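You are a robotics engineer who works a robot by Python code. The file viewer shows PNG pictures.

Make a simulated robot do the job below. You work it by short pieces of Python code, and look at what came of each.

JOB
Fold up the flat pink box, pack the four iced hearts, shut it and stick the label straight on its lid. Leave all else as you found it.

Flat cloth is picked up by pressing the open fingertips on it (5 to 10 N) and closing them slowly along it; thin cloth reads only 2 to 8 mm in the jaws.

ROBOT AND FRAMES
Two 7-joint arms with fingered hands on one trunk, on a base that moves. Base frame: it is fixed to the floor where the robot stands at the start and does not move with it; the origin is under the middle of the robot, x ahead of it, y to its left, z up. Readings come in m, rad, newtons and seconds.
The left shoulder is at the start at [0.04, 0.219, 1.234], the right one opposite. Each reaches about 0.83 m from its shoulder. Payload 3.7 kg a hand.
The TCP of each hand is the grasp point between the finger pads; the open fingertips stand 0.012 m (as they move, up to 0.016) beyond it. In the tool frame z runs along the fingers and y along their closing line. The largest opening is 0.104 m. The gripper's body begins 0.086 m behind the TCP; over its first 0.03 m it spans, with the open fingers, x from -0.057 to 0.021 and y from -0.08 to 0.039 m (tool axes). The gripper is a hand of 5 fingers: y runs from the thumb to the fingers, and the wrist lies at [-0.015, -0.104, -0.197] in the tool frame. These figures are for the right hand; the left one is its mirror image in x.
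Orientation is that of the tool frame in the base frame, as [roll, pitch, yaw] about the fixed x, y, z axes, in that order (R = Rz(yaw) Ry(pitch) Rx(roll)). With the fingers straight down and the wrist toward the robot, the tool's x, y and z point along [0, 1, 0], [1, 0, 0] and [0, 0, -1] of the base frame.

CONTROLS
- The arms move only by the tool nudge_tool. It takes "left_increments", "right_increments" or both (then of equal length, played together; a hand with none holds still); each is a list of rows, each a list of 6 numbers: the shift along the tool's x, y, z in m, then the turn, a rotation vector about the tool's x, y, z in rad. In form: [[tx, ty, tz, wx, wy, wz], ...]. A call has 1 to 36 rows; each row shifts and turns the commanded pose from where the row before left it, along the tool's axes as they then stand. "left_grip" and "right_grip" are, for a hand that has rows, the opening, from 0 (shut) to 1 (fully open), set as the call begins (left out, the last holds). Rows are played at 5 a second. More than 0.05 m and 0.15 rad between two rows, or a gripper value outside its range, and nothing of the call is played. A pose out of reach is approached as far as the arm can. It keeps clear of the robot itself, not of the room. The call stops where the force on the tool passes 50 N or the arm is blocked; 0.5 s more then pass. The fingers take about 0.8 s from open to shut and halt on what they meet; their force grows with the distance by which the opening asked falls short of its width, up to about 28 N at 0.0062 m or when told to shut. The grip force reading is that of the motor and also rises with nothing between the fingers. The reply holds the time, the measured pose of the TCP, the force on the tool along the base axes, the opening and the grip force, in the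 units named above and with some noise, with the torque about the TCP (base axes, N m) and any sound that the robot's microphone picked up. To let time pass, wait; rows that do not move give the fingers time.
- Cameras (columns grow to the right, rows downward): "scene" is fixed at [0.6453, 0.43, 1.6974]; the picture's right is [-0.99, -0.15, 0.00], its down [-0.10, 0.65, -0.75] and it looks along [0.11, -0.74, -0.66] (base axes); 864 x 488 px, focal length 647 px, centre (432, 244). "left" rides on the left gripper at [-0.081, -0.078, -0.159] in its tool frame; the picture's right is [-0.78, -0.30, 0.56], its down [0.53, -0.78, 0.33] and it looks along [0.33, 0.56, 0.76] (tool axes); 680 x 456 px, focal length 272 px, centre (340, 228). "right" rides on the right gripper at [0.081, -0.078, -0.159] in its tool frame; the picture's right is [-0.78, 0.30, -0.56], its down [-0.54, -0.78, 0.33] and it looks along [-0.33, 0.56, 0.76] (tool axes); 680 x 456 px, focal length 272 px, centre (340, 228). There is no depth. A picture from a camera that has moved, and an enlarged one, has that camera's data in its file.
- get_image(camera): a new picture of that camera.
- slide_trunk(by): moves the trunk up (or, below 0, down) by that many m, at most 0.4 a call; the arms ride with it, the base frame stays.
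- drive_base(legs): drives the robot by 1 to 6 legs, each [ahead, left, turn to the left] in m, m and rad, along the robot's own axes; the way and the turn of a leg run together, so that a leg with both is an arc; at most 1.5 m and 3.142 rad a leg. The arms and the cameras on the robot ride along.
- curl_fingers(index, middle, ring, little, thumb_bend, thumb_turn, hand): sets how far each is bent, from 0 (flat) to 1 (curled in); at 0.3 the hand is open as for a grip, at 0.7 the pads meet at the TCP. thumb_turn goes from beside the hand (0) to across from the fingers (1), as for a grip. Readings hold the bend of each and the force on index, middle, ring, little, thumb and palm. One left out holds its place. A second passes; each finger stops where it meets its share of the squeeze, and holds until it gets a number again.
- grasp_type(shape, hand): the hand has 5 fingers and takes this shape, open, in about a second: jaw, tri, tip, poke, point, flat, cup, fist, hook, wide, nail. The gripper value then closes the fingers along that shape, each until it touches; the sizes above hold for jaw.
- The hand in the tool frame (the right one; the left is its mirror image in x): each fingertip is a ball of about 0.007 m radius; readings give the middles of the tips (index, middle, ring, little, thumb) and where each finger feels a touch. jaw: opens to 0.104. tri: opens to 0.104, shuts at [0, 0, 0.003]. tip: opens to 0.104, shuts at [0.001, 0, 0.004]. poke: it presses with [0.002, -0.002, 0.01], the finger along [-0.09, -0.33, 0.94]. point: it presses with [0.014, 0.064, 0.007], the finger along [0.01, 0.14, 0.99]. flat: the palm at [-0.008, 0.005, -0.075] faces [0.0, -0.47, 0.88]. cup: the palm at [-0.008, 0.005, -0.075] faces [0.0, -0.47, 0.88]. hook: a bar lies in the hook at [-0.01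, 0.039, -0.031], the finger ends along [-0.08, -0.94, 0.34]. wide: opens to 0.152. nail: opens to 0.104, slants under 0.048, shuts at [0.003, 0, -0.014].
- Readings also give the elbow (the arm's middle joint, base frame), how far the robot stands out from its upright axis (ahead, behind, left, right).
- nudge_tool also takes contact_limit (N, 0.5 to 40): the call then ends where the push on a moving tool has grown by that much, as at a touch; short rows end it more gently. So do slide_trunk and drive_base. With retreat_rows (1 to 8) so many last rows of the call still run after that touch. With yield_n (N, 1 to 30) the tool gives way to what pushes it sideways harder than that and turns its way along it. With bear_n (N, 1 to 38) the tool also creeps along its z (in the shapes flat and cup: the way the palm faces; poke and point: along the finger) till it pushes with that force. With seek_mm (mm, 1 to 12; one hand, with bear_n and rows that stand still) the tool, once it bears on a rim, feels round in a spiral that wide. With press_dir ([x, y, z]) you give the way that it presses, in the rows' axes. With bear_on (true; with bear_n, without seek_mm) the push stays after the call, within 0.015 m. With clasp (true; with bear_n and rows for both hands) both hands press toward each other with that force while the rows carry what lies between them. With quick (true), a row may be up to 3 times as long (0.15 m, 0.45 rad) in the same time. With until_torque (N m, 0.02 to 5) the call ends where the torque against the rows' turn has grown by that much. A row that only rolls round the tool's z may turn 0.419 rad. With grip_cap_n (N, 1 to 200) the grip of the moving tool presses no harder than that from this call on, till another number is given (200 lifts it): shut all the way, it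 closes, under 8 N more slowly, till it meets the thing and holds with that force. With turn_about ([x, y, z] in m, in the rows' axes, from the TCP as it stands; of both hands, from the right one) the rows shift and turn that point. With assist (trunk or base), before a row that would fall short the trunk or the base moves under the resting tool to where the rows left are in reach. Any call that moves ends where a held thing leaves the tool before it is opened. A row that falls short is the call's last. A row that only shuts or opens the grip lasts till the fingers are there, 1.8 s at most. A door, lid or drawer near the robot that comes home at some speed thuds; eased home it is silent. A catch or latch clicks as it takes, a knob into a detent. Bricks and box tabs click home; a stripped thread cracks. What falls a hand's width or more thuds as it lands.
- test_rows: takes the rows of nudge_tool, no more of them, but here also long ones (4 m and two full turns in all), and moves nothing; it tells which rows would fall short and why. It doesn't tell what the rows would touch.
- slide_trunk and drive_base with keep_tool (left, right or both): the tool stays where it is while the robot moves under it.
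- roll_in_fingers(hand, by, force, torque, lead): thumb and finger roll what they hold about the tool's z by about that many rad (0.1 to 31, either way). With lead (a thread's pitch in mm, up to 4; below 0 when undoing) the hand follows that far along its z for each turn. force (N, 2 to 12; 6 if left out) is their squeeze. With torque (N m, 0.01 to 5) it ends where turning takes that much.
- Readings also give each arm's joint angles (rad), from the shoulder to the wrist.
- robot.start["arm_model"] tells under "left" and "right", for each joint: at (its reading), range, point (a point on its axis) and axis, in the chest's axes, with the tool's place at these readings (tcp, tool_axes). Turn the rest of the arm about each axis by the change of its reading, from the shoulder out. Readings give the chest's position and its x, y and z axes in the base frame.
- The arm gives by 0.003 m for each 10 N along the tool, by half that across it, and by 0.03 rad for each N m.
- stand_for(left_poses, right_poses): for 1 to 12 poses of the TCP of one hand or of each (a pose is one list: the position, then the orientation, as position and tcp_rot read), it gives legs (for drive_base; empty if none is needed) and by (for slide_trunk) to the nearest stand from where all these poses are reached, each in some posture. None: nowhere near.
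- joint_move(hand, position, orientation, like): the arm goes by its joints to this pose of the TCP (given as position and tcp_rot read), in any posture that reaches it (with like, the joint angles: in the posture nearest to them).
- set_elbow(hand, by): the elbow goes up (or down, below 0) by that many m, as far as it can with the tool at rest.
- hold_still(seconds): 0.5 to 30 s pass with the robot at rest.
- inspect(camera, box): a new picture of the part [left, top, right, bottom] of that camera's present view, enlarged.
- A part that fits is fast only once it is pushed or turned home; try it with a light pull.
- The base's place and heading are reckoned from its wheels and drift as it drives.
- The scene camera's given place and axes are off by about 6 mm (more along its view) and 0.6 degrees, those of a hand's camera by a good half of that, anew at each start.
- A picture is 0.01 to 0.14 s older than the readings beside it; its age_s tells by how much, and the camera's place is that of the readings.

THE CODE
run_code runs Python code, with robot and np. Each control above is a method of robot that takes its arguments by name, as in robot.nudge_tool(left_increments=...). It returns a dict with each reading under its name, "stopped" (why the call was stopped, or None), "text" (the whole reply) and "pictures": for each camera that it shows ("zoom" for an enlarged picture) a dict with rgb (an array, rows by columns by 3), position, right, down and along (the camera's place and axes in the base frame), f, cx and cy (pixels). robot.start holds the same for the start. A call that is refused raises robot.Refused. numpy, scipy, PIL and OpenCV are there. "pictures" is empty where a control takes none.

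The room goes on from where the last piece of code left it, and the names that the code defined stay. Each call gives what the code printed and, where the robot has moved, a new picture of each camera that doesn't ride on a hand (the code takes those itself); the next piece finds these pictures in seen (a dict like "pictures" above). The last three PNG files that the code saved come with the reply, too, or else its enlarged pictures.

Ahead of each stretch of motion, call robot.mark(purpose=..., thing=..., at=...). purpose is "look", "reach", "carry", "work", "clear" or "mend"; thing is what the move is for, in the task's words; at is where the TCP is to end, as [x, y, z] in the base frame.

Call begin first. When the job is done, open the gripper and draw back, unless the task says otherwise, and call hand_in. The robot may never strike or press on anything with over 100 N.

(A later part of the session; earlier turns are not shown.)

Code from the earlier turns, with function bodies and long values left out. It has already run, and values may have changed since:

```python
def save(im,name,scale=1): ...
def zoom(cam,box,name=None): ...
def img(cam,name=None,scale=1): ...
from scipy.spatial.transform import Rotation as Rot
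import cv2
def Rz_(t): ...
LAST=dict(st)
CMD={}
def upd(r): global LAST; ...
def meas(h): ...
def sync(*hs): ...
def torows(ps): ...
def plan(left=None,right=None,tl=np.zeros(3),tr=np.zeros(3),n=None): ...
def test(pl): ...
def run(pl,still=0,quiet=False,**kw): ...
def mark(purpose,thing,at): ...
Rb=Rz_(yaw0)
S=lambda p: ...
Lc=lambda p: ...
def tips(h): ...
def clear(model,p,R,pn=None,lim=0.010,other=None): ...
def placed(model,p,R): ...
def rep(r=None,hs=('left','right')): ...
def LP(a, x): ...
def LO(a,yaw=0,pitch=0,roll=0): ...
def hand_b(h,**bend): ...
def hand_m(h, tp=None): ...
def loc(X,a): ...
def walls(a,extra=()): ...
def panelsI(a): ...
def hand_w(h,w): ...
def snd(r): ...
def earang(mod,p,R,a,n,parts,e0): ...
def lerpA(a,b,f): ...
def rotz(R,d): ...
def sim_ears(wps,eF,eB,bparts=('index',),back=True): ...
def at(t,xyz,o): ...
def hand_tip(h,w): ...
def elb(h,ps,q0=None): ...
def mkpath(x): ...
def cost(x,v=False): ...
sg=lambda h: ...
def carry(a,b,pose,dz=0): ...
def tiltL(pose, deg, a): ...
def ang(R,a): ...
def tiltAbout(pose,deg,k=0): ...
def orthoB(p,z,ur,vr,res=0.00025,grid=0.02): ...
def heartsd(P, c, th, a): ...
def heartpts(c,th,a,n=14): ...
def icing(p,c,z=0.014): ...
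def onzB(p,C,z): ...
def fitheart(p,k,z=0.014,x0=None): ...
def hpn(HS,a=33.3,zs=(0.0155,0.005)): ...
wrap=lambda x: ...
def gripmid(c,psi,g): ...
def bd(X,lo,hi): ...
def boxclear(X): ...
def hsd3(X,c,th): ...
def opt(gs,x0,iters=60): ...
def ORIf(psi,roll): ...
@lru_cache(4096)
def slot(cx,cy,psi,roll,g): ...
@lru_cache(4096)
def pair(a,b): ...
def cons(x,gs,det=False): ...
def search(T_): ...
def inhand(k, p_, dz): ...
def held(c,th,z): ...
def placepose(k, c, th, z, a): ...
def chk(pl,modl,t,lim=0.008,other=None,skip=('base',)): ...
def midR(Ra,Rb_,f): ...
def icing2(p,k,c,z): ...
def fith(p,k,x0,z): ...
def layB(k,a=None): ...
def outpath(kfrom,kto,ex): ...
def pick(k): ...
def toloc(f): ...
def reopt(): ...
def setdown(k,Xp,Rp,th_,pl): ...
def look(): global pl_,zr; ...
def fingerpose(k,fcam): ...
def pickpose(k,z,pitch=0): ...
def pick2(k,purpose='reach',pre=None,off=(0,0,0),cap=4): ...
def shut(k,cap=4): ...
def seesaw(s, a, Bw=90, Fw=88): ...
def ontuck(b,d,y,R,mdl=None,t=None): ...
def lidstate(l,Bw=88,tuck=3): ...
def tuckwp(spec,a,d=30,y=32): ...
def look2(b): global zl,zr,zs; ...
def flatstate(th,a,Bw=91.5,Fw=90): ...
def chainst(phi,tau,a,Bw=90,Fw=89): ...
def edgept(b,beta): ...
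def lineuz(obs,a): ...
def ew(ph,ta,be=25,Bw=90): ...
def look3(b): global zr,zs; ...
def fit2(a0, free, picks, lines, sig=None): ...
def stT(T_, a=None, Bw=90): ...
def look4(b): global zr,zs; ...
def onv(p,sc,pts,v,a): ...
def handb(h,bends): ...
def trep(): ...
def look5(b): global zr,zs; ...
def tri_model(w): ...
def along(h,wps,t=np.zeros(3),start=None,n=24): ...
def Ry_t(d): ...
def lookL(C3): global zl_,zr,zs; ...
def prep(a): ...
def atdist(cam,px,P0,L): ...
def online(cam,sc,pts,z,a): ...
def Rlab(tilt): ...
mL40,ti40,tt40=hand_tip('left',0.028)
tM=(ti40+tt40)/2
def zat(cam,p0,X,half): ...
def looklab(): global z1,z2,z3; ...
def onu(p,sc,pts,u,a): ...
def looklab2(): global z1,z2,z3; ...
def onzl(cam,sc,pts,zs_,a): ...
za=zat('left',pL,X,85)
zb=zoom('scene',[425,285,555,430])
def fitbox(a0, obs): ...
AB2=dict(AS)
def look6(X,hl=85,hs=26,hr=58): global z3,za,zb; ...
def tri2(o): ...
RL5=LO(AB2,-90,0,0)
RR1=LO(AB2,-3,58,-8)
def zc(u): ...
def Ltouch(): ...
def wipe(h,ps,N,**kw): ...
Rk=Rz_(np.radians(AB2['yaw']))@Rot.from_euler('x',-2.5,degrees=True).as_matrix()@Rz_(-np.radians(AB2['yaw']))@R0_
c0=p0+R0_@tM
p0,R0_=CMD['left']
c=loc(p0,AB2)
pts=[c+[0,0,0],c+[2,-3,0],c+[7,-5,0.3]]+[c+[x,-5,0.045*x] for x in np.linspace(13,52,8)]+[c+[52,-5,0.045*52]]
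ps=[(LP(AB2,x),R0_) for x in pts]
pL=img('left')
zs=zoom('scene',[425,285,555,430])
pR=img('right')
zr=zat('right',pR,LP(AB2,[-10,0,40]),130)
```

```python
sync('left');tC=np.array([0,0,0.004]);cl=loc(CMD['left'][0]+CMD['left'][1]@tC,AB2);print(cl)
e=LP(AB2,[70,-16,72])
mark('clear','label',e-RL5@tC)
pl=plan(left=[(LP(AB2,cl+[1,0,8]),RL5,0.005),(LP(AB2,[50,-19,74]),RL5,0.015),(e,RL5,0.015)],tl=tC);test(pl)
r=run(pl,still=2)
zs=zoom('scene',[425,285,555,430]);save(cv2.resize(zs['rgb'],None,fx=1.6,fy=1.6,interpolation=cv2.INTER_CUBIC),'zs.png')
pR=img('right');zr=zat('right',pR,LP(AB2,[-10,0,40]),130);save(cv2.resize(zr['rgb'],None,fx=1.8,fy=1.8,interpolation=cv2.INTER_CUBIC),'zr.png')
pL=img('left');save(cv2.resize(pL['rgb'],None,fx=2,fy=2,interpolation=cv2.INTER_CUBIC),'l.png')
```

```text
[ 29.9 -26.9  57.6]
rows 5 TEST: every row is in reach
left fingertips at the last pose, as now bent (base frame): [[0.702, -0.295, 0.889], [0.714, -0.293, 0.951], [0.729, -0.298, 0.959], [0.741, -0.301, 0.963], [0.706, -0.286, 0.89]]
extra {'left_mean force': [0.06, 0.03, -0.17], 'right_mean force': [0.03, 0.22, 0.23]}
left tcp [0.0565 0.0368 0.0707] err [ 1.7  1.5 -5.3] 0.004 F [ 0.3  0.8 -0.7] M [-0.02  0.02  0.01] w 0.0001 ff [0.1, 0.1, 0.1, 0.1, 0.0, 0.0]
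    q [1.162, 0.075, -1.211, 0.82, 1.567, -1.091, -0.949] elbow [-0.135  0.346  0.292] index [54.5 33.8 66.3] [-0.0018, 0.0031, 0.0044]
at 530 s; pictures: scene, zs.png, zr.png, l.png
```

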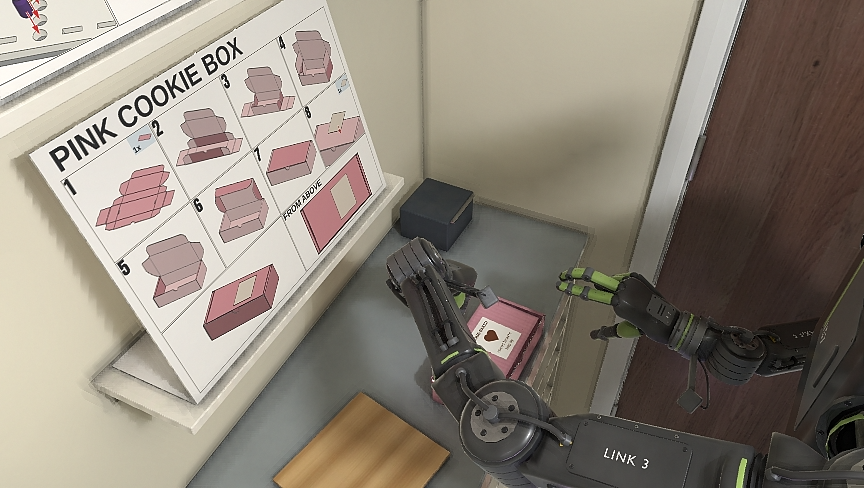

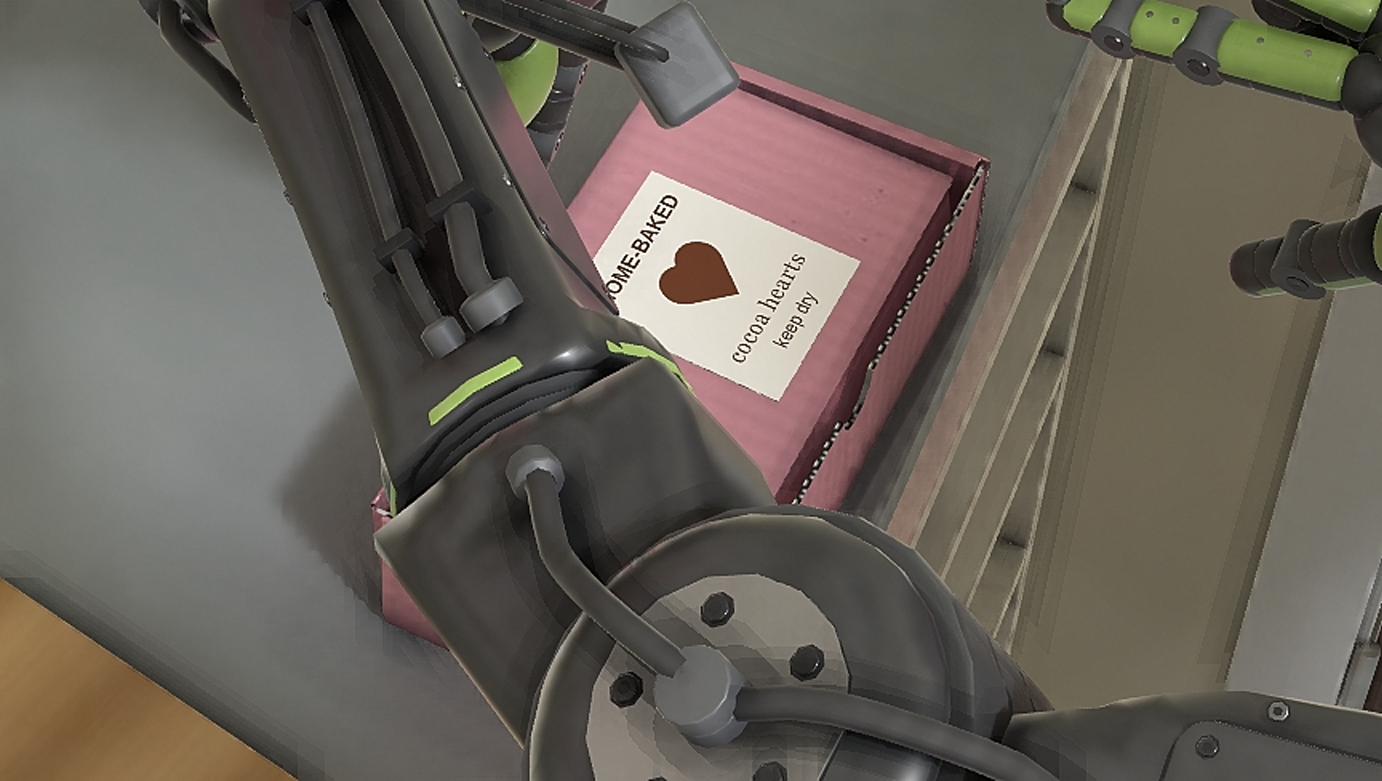

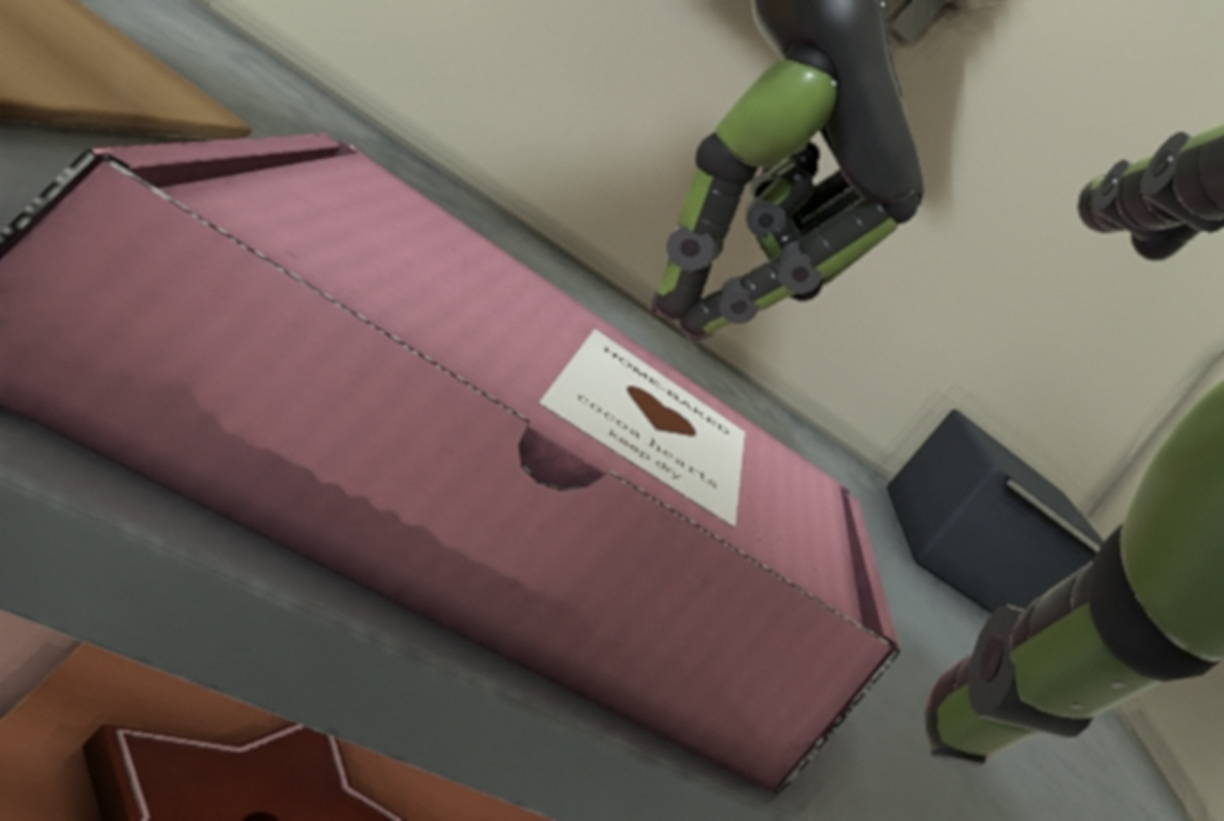

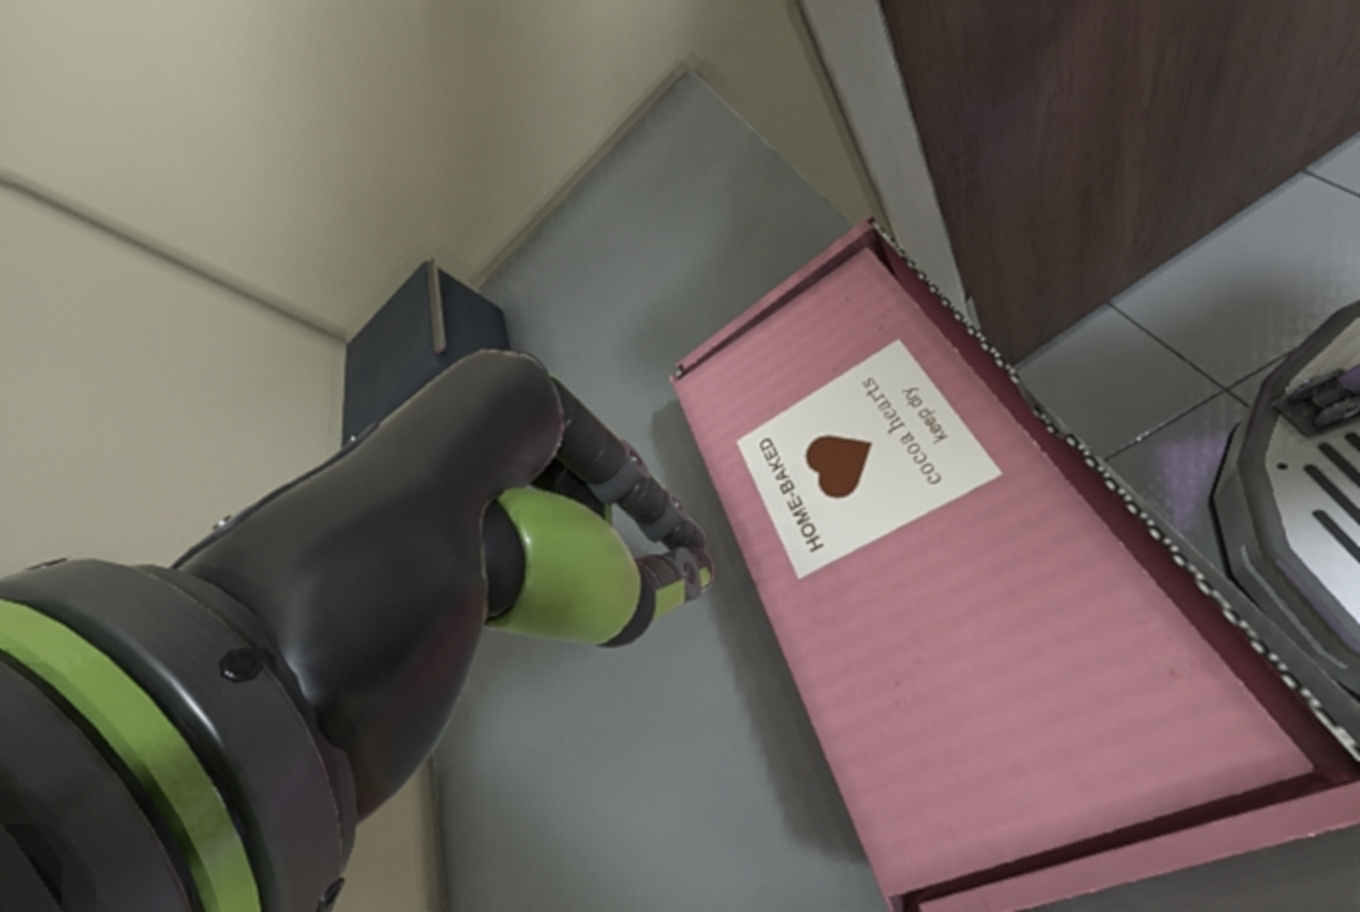

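```python
sync('left','right');pL_,RL_=meas('left');mLo=hand_m('left');mRo=hand_m('right');ttR=np.array(LAST['right_fingertips'][4]);print(ttR)
ABl=dict(AB2,B=84,lid=99,tuck=80);pnl=panelsI(ABl)
wl=[(LP(AB2,[76,-14,60]),RL5,0.01),(LP(AB2,[76,-14,43]),RL5,0.006)]
wr=[(LP(AB2,[-95,-25,52]),RR1,0.022),(LP(AB2,[-67,-14,38]),RR1,0.012)]
pl=plan(left=wl,right=wr,tl=tC,tr=ttR)
for (p1,R1),(p2,R2) in zip(pl['left'],pl['right']): print(clear(mLo,p1,R1,pnl,0.02,placed(mRo,p2,R2)),'|',clear(mRo,p2,R2,pnl,0.02))
pe=LP(AB2,[-38,-14,38])-RR1@ttR;print('end',clear(mRo,pe,RR1,panelsI(dict(AB2,u=AB2['u']+19)),0.02,placed(mLo,*pl['left'][-1])))
qs,E,Wr=elb('right',pl['right']+[(pe,RR1)]);print(np.round(E[-2:],3),np.round(qs[-1],2))
test(pl)
```

```text
[ 0.0001 -0.0588  0.002 ]
index-B:14 index-lid:14 thumb-B:16 thumb-lid:16 | 
index-B:13 index-lid:13 thumb-B:15 thumb-lid:15 | 
index-B:13 index-lid:13 thumb-B:14 thumb-lid:14 | 
index-B:12 index-lid:12 thumb-B:13 thumb-lid:13 | 
index-B:11 index-lid:11 thumb-B:12 thumb-lid:12 | 
index-B:10 index-lid:10 thumb-B:12 thumb-lid:12 | 
index-B:9 index-lid:9 thumb-B:12 thumb-lid:12 | thumb-F:18
index-B:8 index-lid:8 thumb-B:12 thumb-lid:12 | thumb-F:8 thumb-tuck:14 thumb-lid:16
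end thumb-F:-2 thumb-tuck:1 thumb-lid:6
[[-0.507 -0.116  0.104]
 [-0.484 -0.11   0.102]] [-0.01  0.22 -0.75  1.81 -1.45 -0.73  1.41]
rows 7 TEST: every row is in reach
left fingertips at the last pose, as now bent (base frame): [[0.706, -0.297, 0.866], [0.719, -0.295, 0.928], [0.734, -0.299, 0.936], [0.745, -0.303, 0.94], [0.712, -0.288, 0.867]]
right fingertips at the last pose, as now bent (base frame): [[0.642, -0.248, 0.958], [0.636, -0.264, 0.962], [0.55, -0.247, 0.94], [0.54, -0.255, 0.944], [0.575, -0.243, 0.862]]
at 530 s; pictures: scene
```

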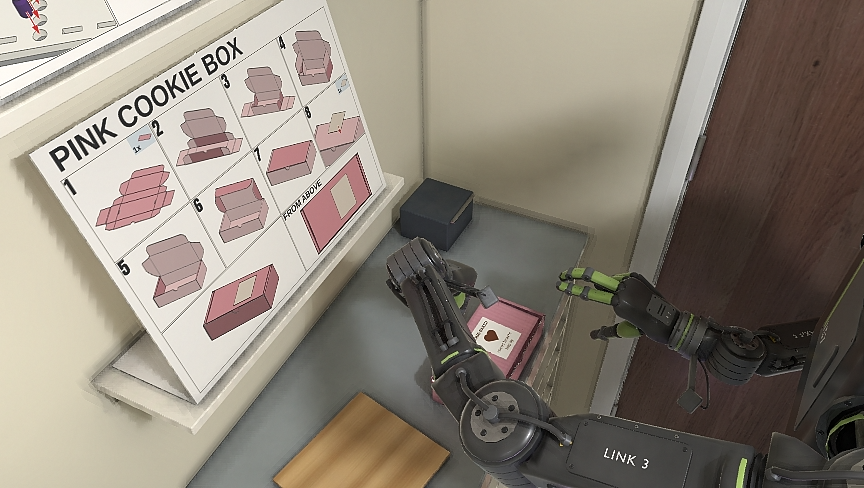

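```python
LAST.pop('left_touch',None);LAST.pop('right_touch',None)
mark('reach','pink box',LP(AB2,[-59,-14,38])-RR1@ttR)
r=run(pl)
e=LP(AB2,[-34,-15,38])
mark('work','pink box',e-RR1@ttR)
r=run(plan(right=[(e,RR1,0.004)],tr=ttR),still=2,contact_limit=6)
print('R thumb',loc(tips('right')[4],AB2),'L',loc(tips('left')[0],AB2),loc(tips('left')[4],AB2));rep(None,('left',));Ltouch()
def look7():
    global zs,zr,pL
    zs=zoom('scene',[425,285,555,430]);save(cv2.resize(zs['rgb'],None,fx=1.6,fy=1.6,interpolation=cv2.INTER_CUBIC),'zs.png')
    zr=img('right');save(cv2.resize(zr['rgb'],None,fx=1.6,fy=1.6,interpolation=cv2.INTER_CUBIC),'zr.png')
    pL=img('left');save(cv2.resize(pL['rgb'],None,fx=2,fy=2,interpolation=cv2.INTER_CUBIC),'l.png')
look7()
```

```text
left tcp [0.0618 0.036  0.048 ] err [ 0.8 -0.9  1. ] 0.004 F [-0.5  0.  -0.1] M [-0.    0.01 -0.03] w 0.0001 ff [0.1, 0.0, 0.1, 0.0, 0.0, 0.0]
    q [1.138, 0.031, -1.196, 0.71, 1.573, -1.072, -1.035] elbow [-0.141  0.329  0.287] index [59.8 33.  43.6] [-0.0018, 0.0031, 0.0044]
right tcp [-0.0509  0.05    0.0899] err [0.8 0.6 1.4] 0.002 F [0.1 0.3 0.5] M [0.01 0.01 0.06] w 0.103 ff [0.0, 0.1, 0.1, 0.0, 0.1, 0.1]
    q [-0.082, 0.244, -0.766, 1.89, -1.491, -0.754, 1.398] elbow [-0.509 -0.116  0.104] index [-16.   60.2 133.9] [0.0079, 0.0564, 0.0044]
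extra {'left_mean force': [4.3, -1.58, 0.51], 'right_mean force': [-4.49, 1.38, 0.98], 'right_touch': [None, None, None, None, [0.0003, -0.0585, 0.0063]]}
right tcp [-0.0193  0.0489  0.0904] err [-0.5  2.6  1.9] 0.010 F [-5.5  0.1  0.6] M [-0.03  0.33 -0.02] w 0.097 ff [0.1, 0.0, 0.0, 0.0, 5.5, 0.1]
    q [-0.01, 0.208, -0.738, 1.82, -1.429, -0.719, 1.368] elbow [-0.485 -0.106  0.101] index [ 16.1  59.1 134. ] [0.0079, 0.0564, 0.0044]
R thumb [-36.7 -12.6  39.4] L [ 76.1 -19.2  44.2] [80.2 -8.1 44.5]
left tcp [0.0636 0.0359 0.0483] err [ 2.6 -1.   1.3] 0.005 F [ 5.4 -1.  -1. ] M [-0.03  0.    0.04] w 0.0001 ff [0.0, 0.0, 0.1, 0.1, 0.0, 0.1]
    q [1.14, 0.03, -1.196, 0.705, 1.573, -1.072, -1.038] elbow [-0.139  0.331  0.289] index [60.8 31.8 44.2] [-0.0026, 0.0043, 0.0041]
   touches [] [0.0, 0.0, 0.1, 0.1, 0.0, 0.1]
at 538 s; pictures: scene, zs.png, zr.png, l.png
```

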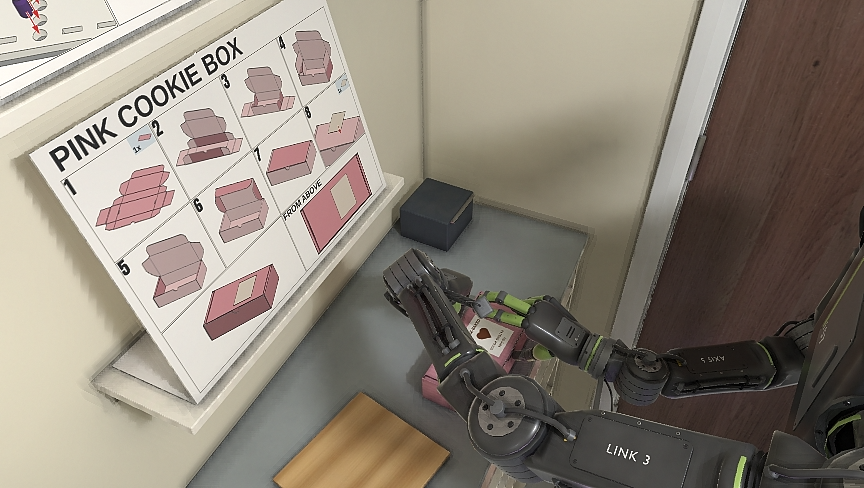

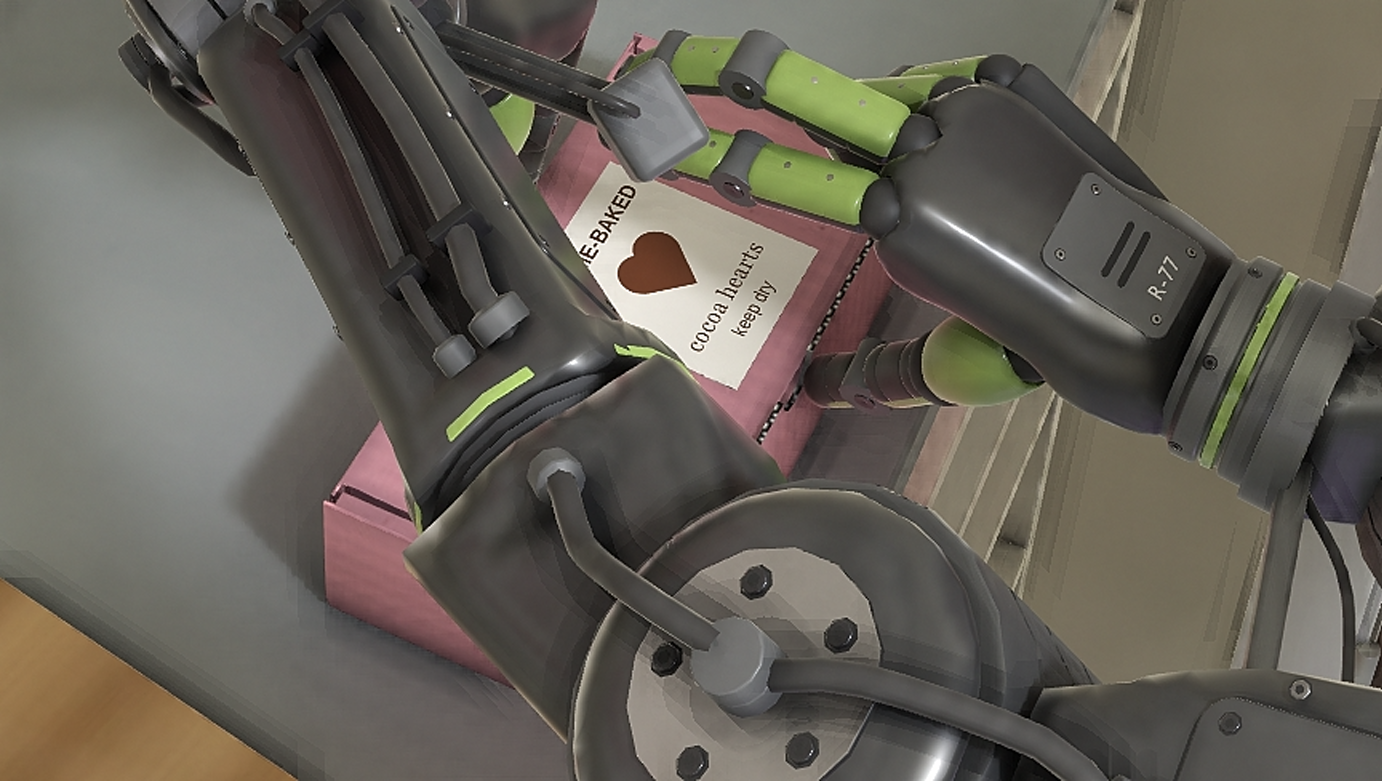

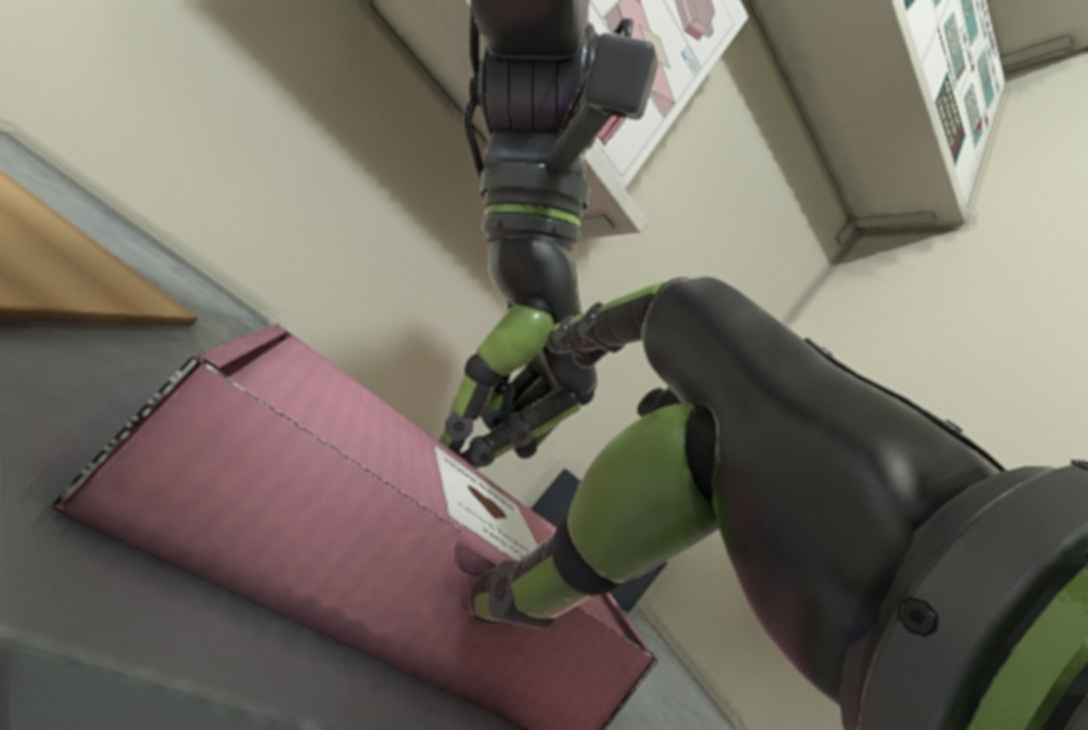

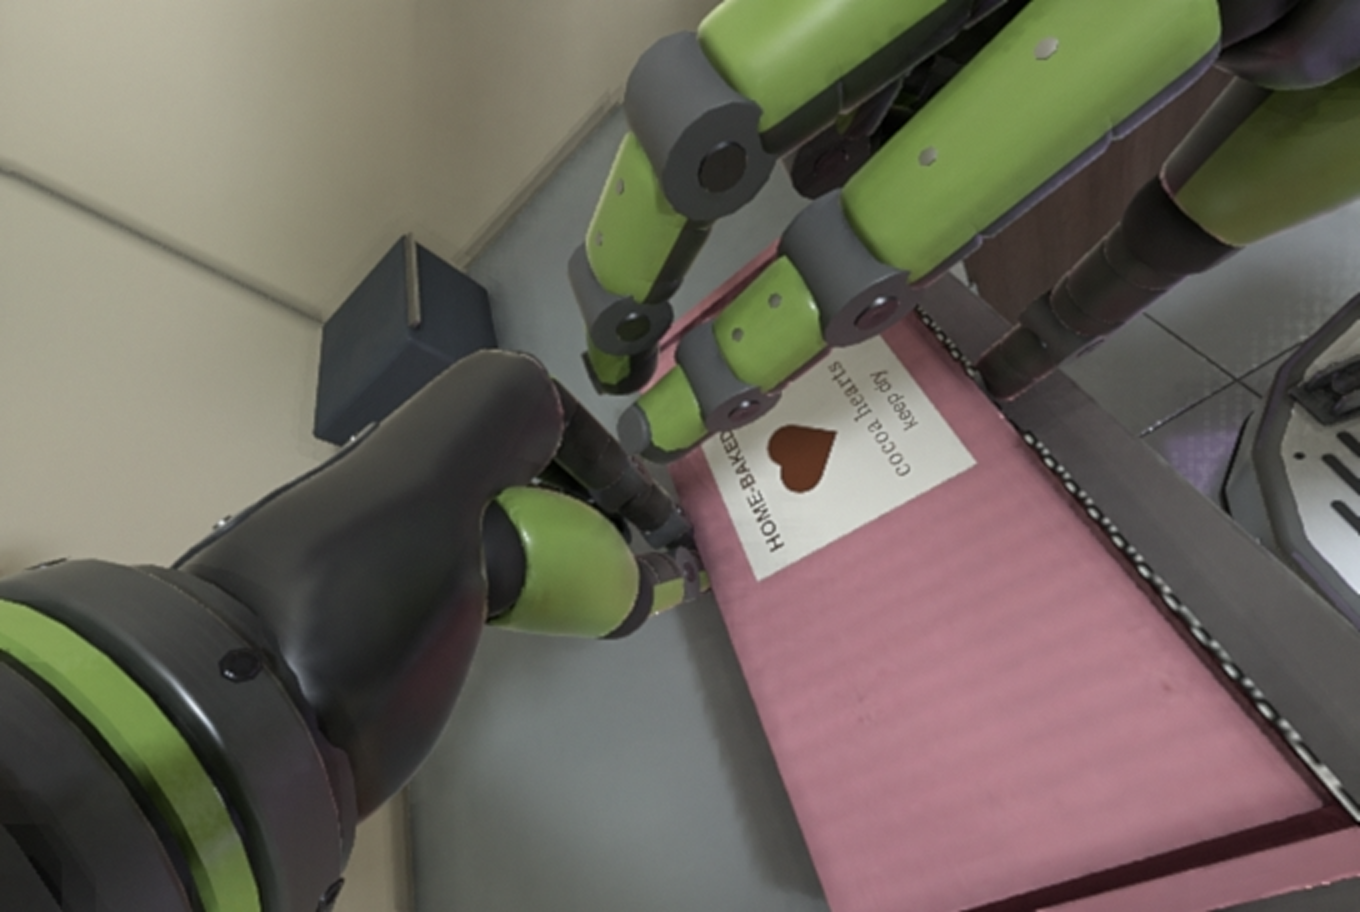

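```python
A5=fitbox(AB2,[(Lc(pL),2,'front',[(922,312),(1030,437),(1200,640),(1355,815)]),(Lc(pL),2,'right',[(672,320),(778,242)])])
print('hinge',online(Lc(pL),2,[(712,590),(770,748),(832,910)],0.050,A5).tolist(),'lid front',online(Lc(pL),2,[(1190,645),(1322,802)],0.047,A5).tolist())
```

```text
[ 6.28 52.9  -3.93] [ 0.5 -0.   0.2 -0.7 -1.5  1.5]
hinge [[52.7, 6.5], [51.9, 55.7], [50.8, 93.1]] lid front [[-48.5, 67.8], [-48.7, 97.4]]
at 538 s; pictures: none, as the robot has not moved
```

```python
eR=LP(AB2,[-110,-70,140]);RLe=LO(AB2,-55,10,0);eL=np.array([-0.085,0.25,0.17])
pc,Rc0=CMD['right'];c=loc(pc,AB2);pl0,Rl0=CMD['left'];cl=loc(pl0,AB2)
pl1=plan(left=[(LP(AB2,cl+[4,0,0]),Rl0,0.002),(LP(AB2,cl+[7,0,6]),Rl0,0.006),(LP(AB2,cl+[5,8,42]),Rl0,0.018)],right=[(LP(AB2,c+[-9,0,0]),Rc0,0.004),(LP(AB2,c+[-45,-12,12]),Rc0,0.014)])
mark('clear','pink box',eL)
r=run(pl1)
pl2=plan(left=[(np.array([0.035,0.11,0.145]),midR(Rl0,RLe,0.35),0.035),(eL,RLe,0.035)],right=[(eR,RR1,0.02)])
mLw=hand_tip('left',0.104)[0];qs,E,Wr=elb('left',pl2['left']);print(np.round(E[-1],3),np.round(Wr[-1],3),np.round(qs[-1],2))
cs=[clear(mLw,p1,R1,panelsI(dict(AB2,u=6)),0.02,placed(mRo,p2,R2)) for (p1,R1),(p2,R2) in zip(pl2['left'],pl2['right'])];print(cs)
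t=test(pl2)
if 'every row' in t['text'] and not any(cs): r=run(pl2,still=1,left_grip=1.0,right_grip=1.0)
look7()
```

```text
left tcp [0.0683 0.045  0.0903] err [1.8 0.4 1.3] 0.004 F [-0.   0.7 -0.1] M [-0.    0.01  0.  ] w 0.0001 ff [0.1, 0.0, 0.1, 0.1, 0.0, 0.0]
    q [1.19, 0.084, -1.176, 0.81, 1.567, -1.136, -0.958] elbow [-0.131  0.347  0.302] index [65.6 42.4 86.4] [-0.0025, 0.0028, 0.0039]
right tcp [-0.0641  0.0385  0.1018] err [0.4 1.5 1.4] 0.004 F [-0.4 -0.2  0.2] M [ 0.03  0.01 -0.02] w 0.0979 ff [0.0, 0.0, 0.0, 0.0, 0.1, 0.0]
    q [-0.117, 0.291, -0.756, 1.976, -1.447, -0.759, 1.353] elbow [-0.524 -0.128  0.108] index [-29.1  48.8 145.7] [0.0079, 0.0564, 0.0044]
[-0.264  0.642  0.328] [-0.144  0.375  0.346] [ 0.9   1.14 -1.07  2.29  1.1  -0.85  0.26]
['', '', '', '', '', '', '', '', '']
rows 8 TEST: every row is in reach
left fingertips at the last pose, as now bent (base frame): [[0.63, -0.052, 0.989], [0.636, -0.034, 1.038], [0.651, -0.025, 1.046], [0.661, -0.021, 1.052], [0.63, -0.041, 0.987]]
right fingertips at the last pose, as now bent (base frame): [[0.552, -0.28, 1.009], [0.547, -0.296, 1.013], [0.46, -0.279, 0.992], [0.45, -0.287, 0.996], [0.486, -0.275, 0.914]]
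left tcp [-0.0861  0.2492  0.1707] err [-1.1 -0.8  0.7] 0.004 F [-0.4 -0.5 -0.1] M [ 0.05 -0.05  0.03] w 0.0969 ff [0.0, 0.0, 0.0, 0.1, 0.0, 0.1]
    q [0.92, 1.143, -1.098, 2.293, 1.091, -0.845, 0.274] elbow [-0.264  0.64   0.333] index [-57.3 202.5 177.9] [0.0, 0.0553, 0.0023]
right tcp [-0.1283 -0.0063  0.1428] err [-0.2  1.1  2.8] 0.002 F [ 0.8 -0.2 -0.3] M [-0.01  0.01 -0.04] w 0.0979 ff [0.0, 0.1, 0.0, 0.0, 0.1, 0.1]
    q [-0.309, 0.483, -0.688, 2.271, -1.395, -0.782, 1.309] elbow [-0.578 -0.179  0.135] index [-93.3   3.9 186.7] [0.0079, 0.0564, 0.0044]
at 548 s; pictures: scene, zs.png, zr.png, l.png
```

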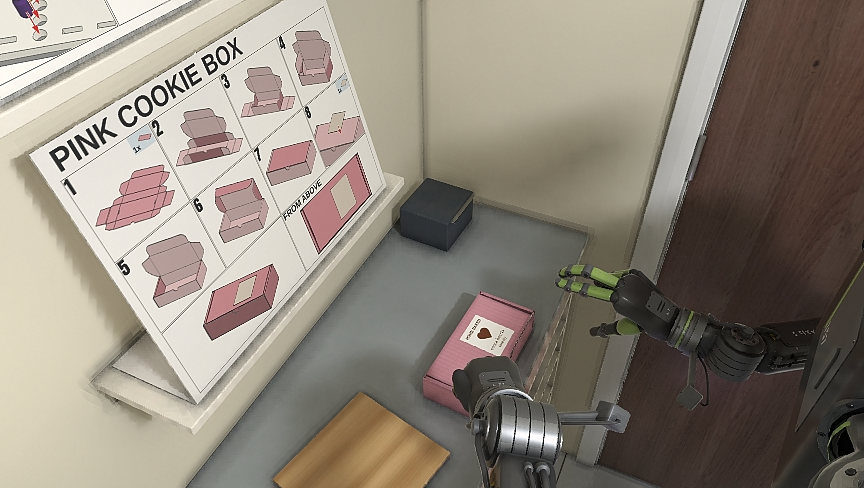

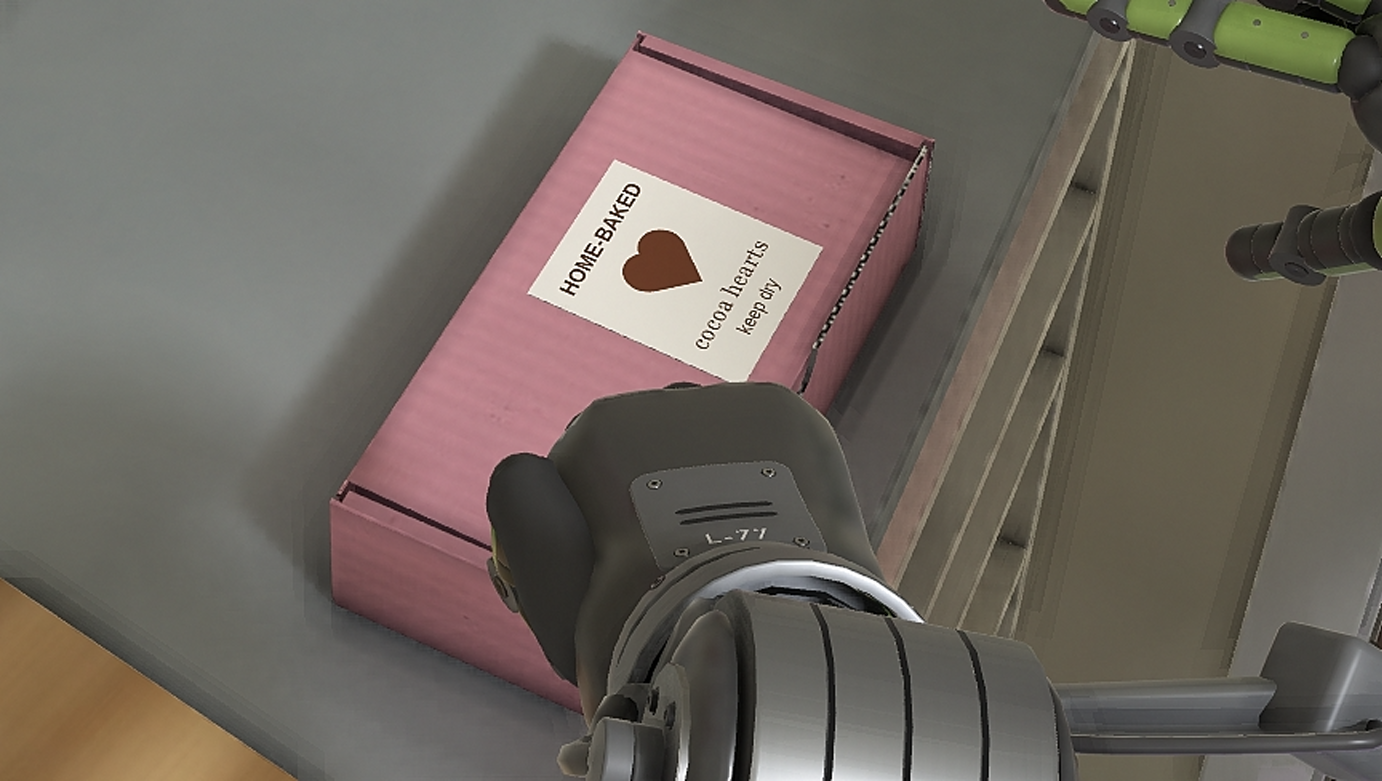

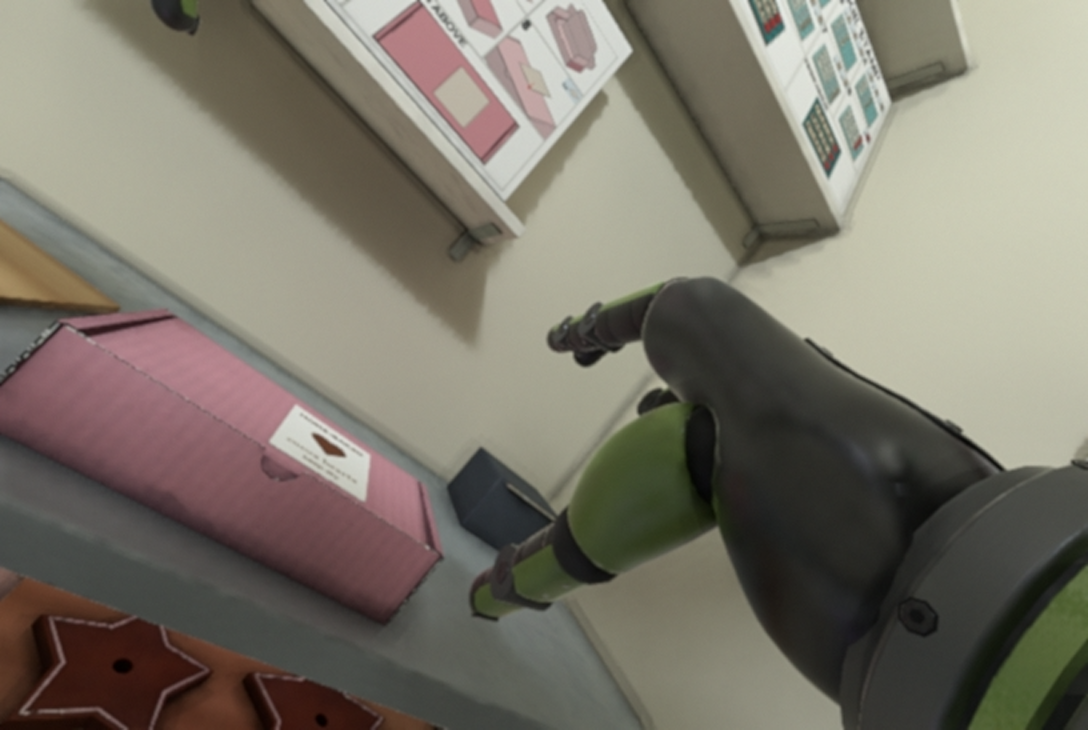

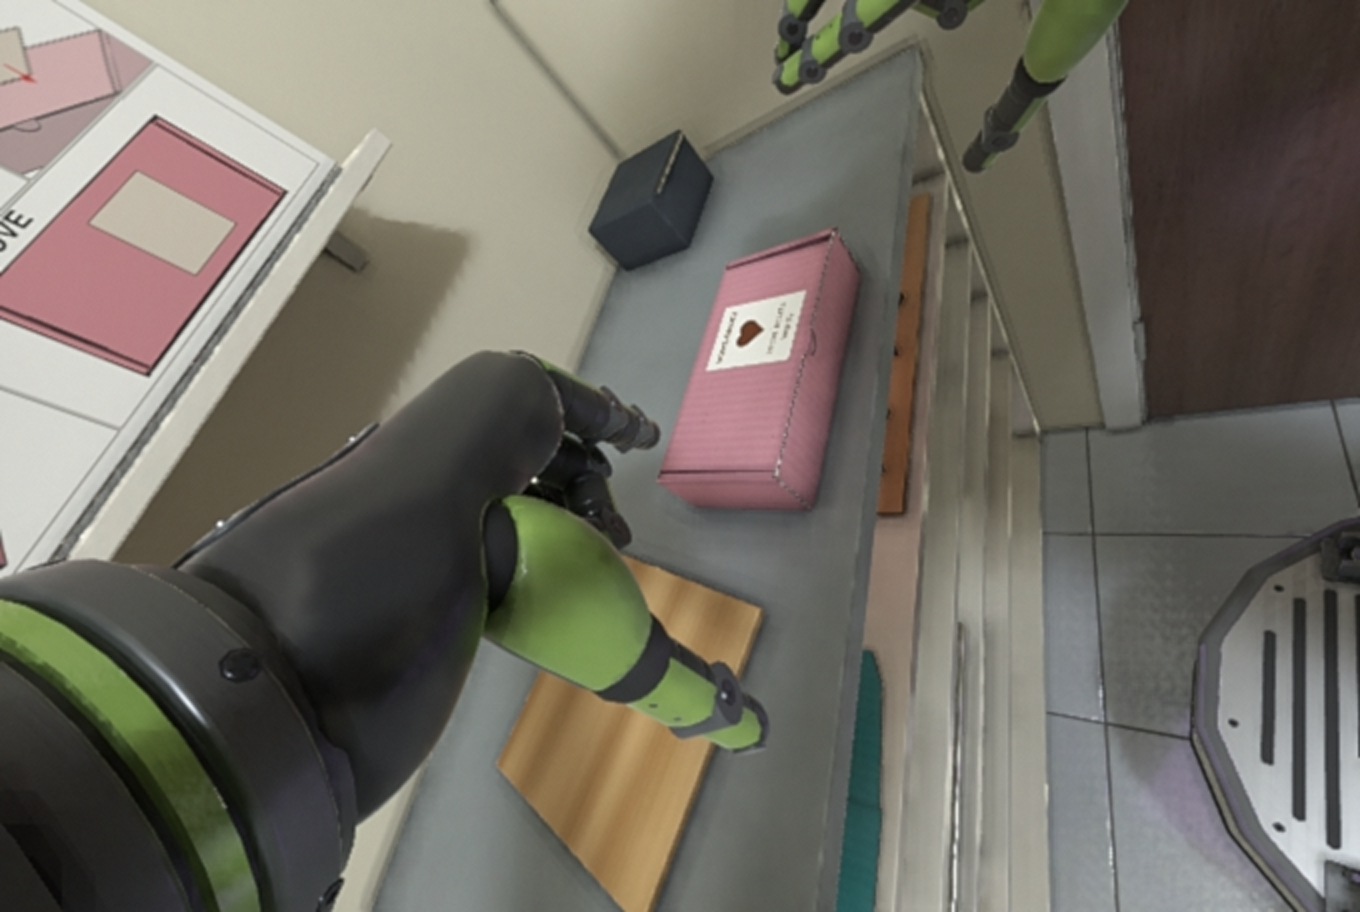

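```python
z0=zs
r=upd(robot.hold_still(seconds=6));print({k:v for k,v in r.items() if 'heard' in k or 'touch' in k})
zs=zoom('scene',[425,285,555,430])
print('change',np.abs(cv2.GaussianBlur(zs['rgb'],(7,7),0).astype(int)-cv2.GaussianBlur(z0['rgb'],(7,7),0).astype(int))[10:400,190:600].max())
A6=fitbox(AB2,[(S(zs),1.6,'front',[(817,345),(870,250),(925,150)]),(S(zs),1.6,'back',[(345,482),(490,262),(630,52)]),(S(zs),1.6,'right',[(640,32),(934,141)]),(S(zs),1.6,'left',[(332,500),(487,572)])])
Q=onzl(S(zs),1.6,[(528,293),(613,160),(823,247)],[49.7,49.7,47],A6);print(Q[:,:2].tolist())
print('far edge %.1f deg, side edge %.1f deg'%(np.degrees(np.arctan2(Q[0,0]-Q[1,0],Q[0,1]-Q[1,1])),np.degrees(np.arctan2(Q[2,1]-Q[1,1],Q[1,0]-Q[2,0]))),'centre',((Q[0]+Q[2])/2)[:2])
pL=img('left');zl=zat('left',pL,LP(A6,[0,0,30]),85);save(cv2.resize(zl['rgb'],None,fx=1.6,fy=1.6,interpolation=cv2.INTER_CUBIC),'l.png')
save(np.vstack([robot.start['pictures']['scene']['rgb'],img('scene')['rgb']]),'cmp.png')
```

```text
{}
change 17
[ 3.55 56.08 -3.02] [ 0.1  0.1  0.3 -0.1  0.  -0.3 -0.2 -0.2 -0.4  0.8]
[[36.0, 8.8], [36.2, -52.8], [-35.9, -52.9]]
far edge -0.2 deg, side edge -0.1 deg centre [  0.05 -22.05]
at 559 s; pictures: scene, l.png, cmp.png
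```

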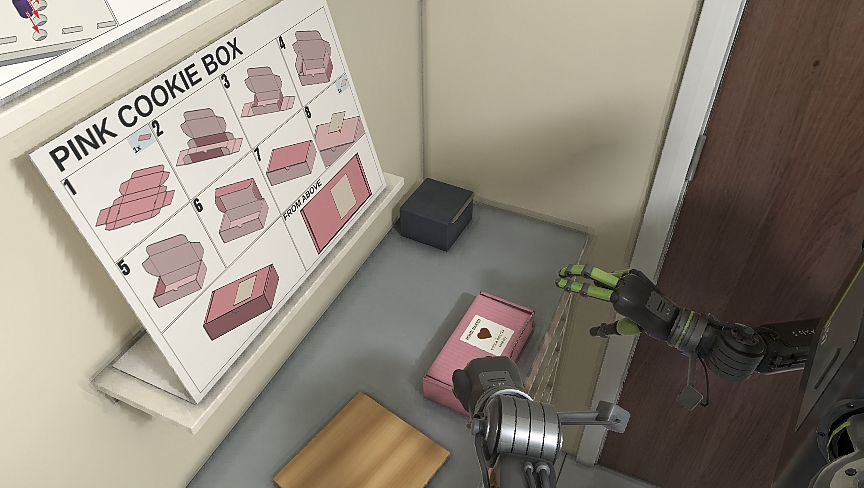

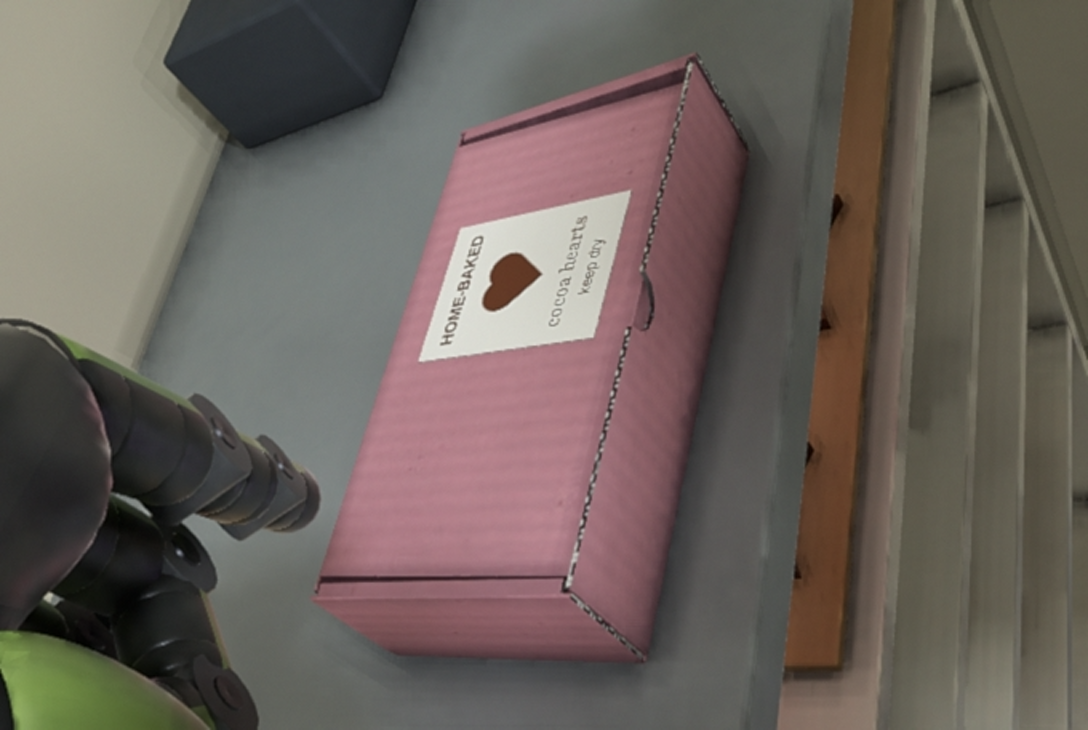

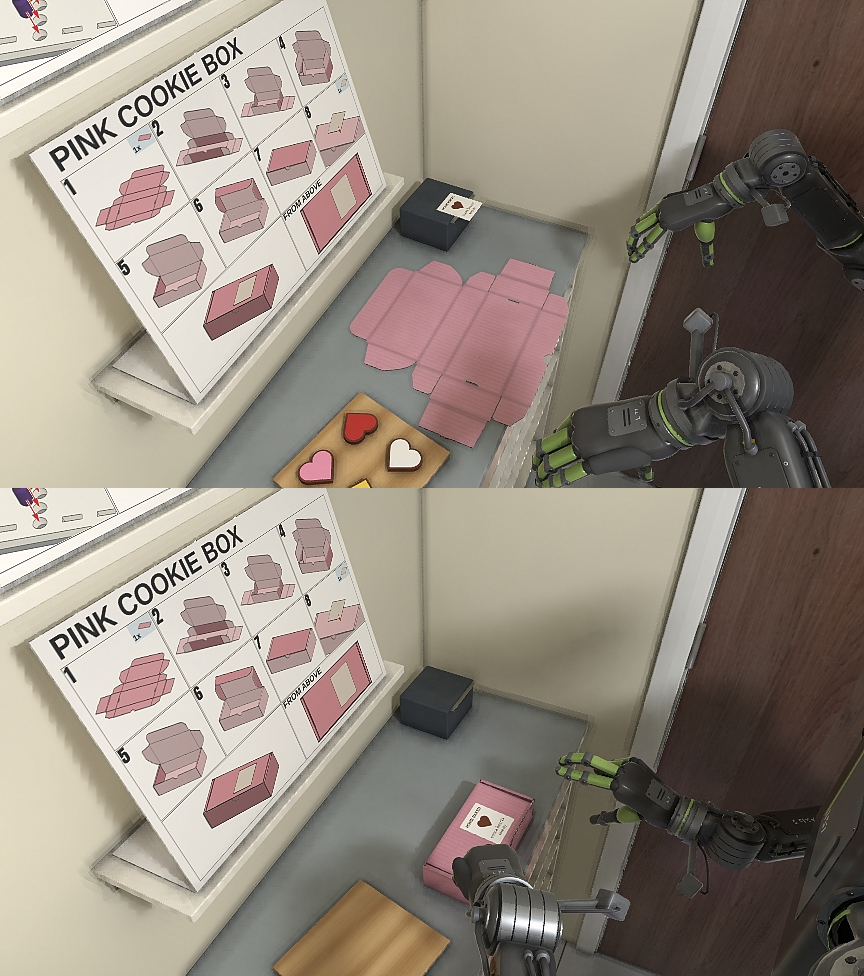

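Request:
hand_in()

```text
Handed in.
```

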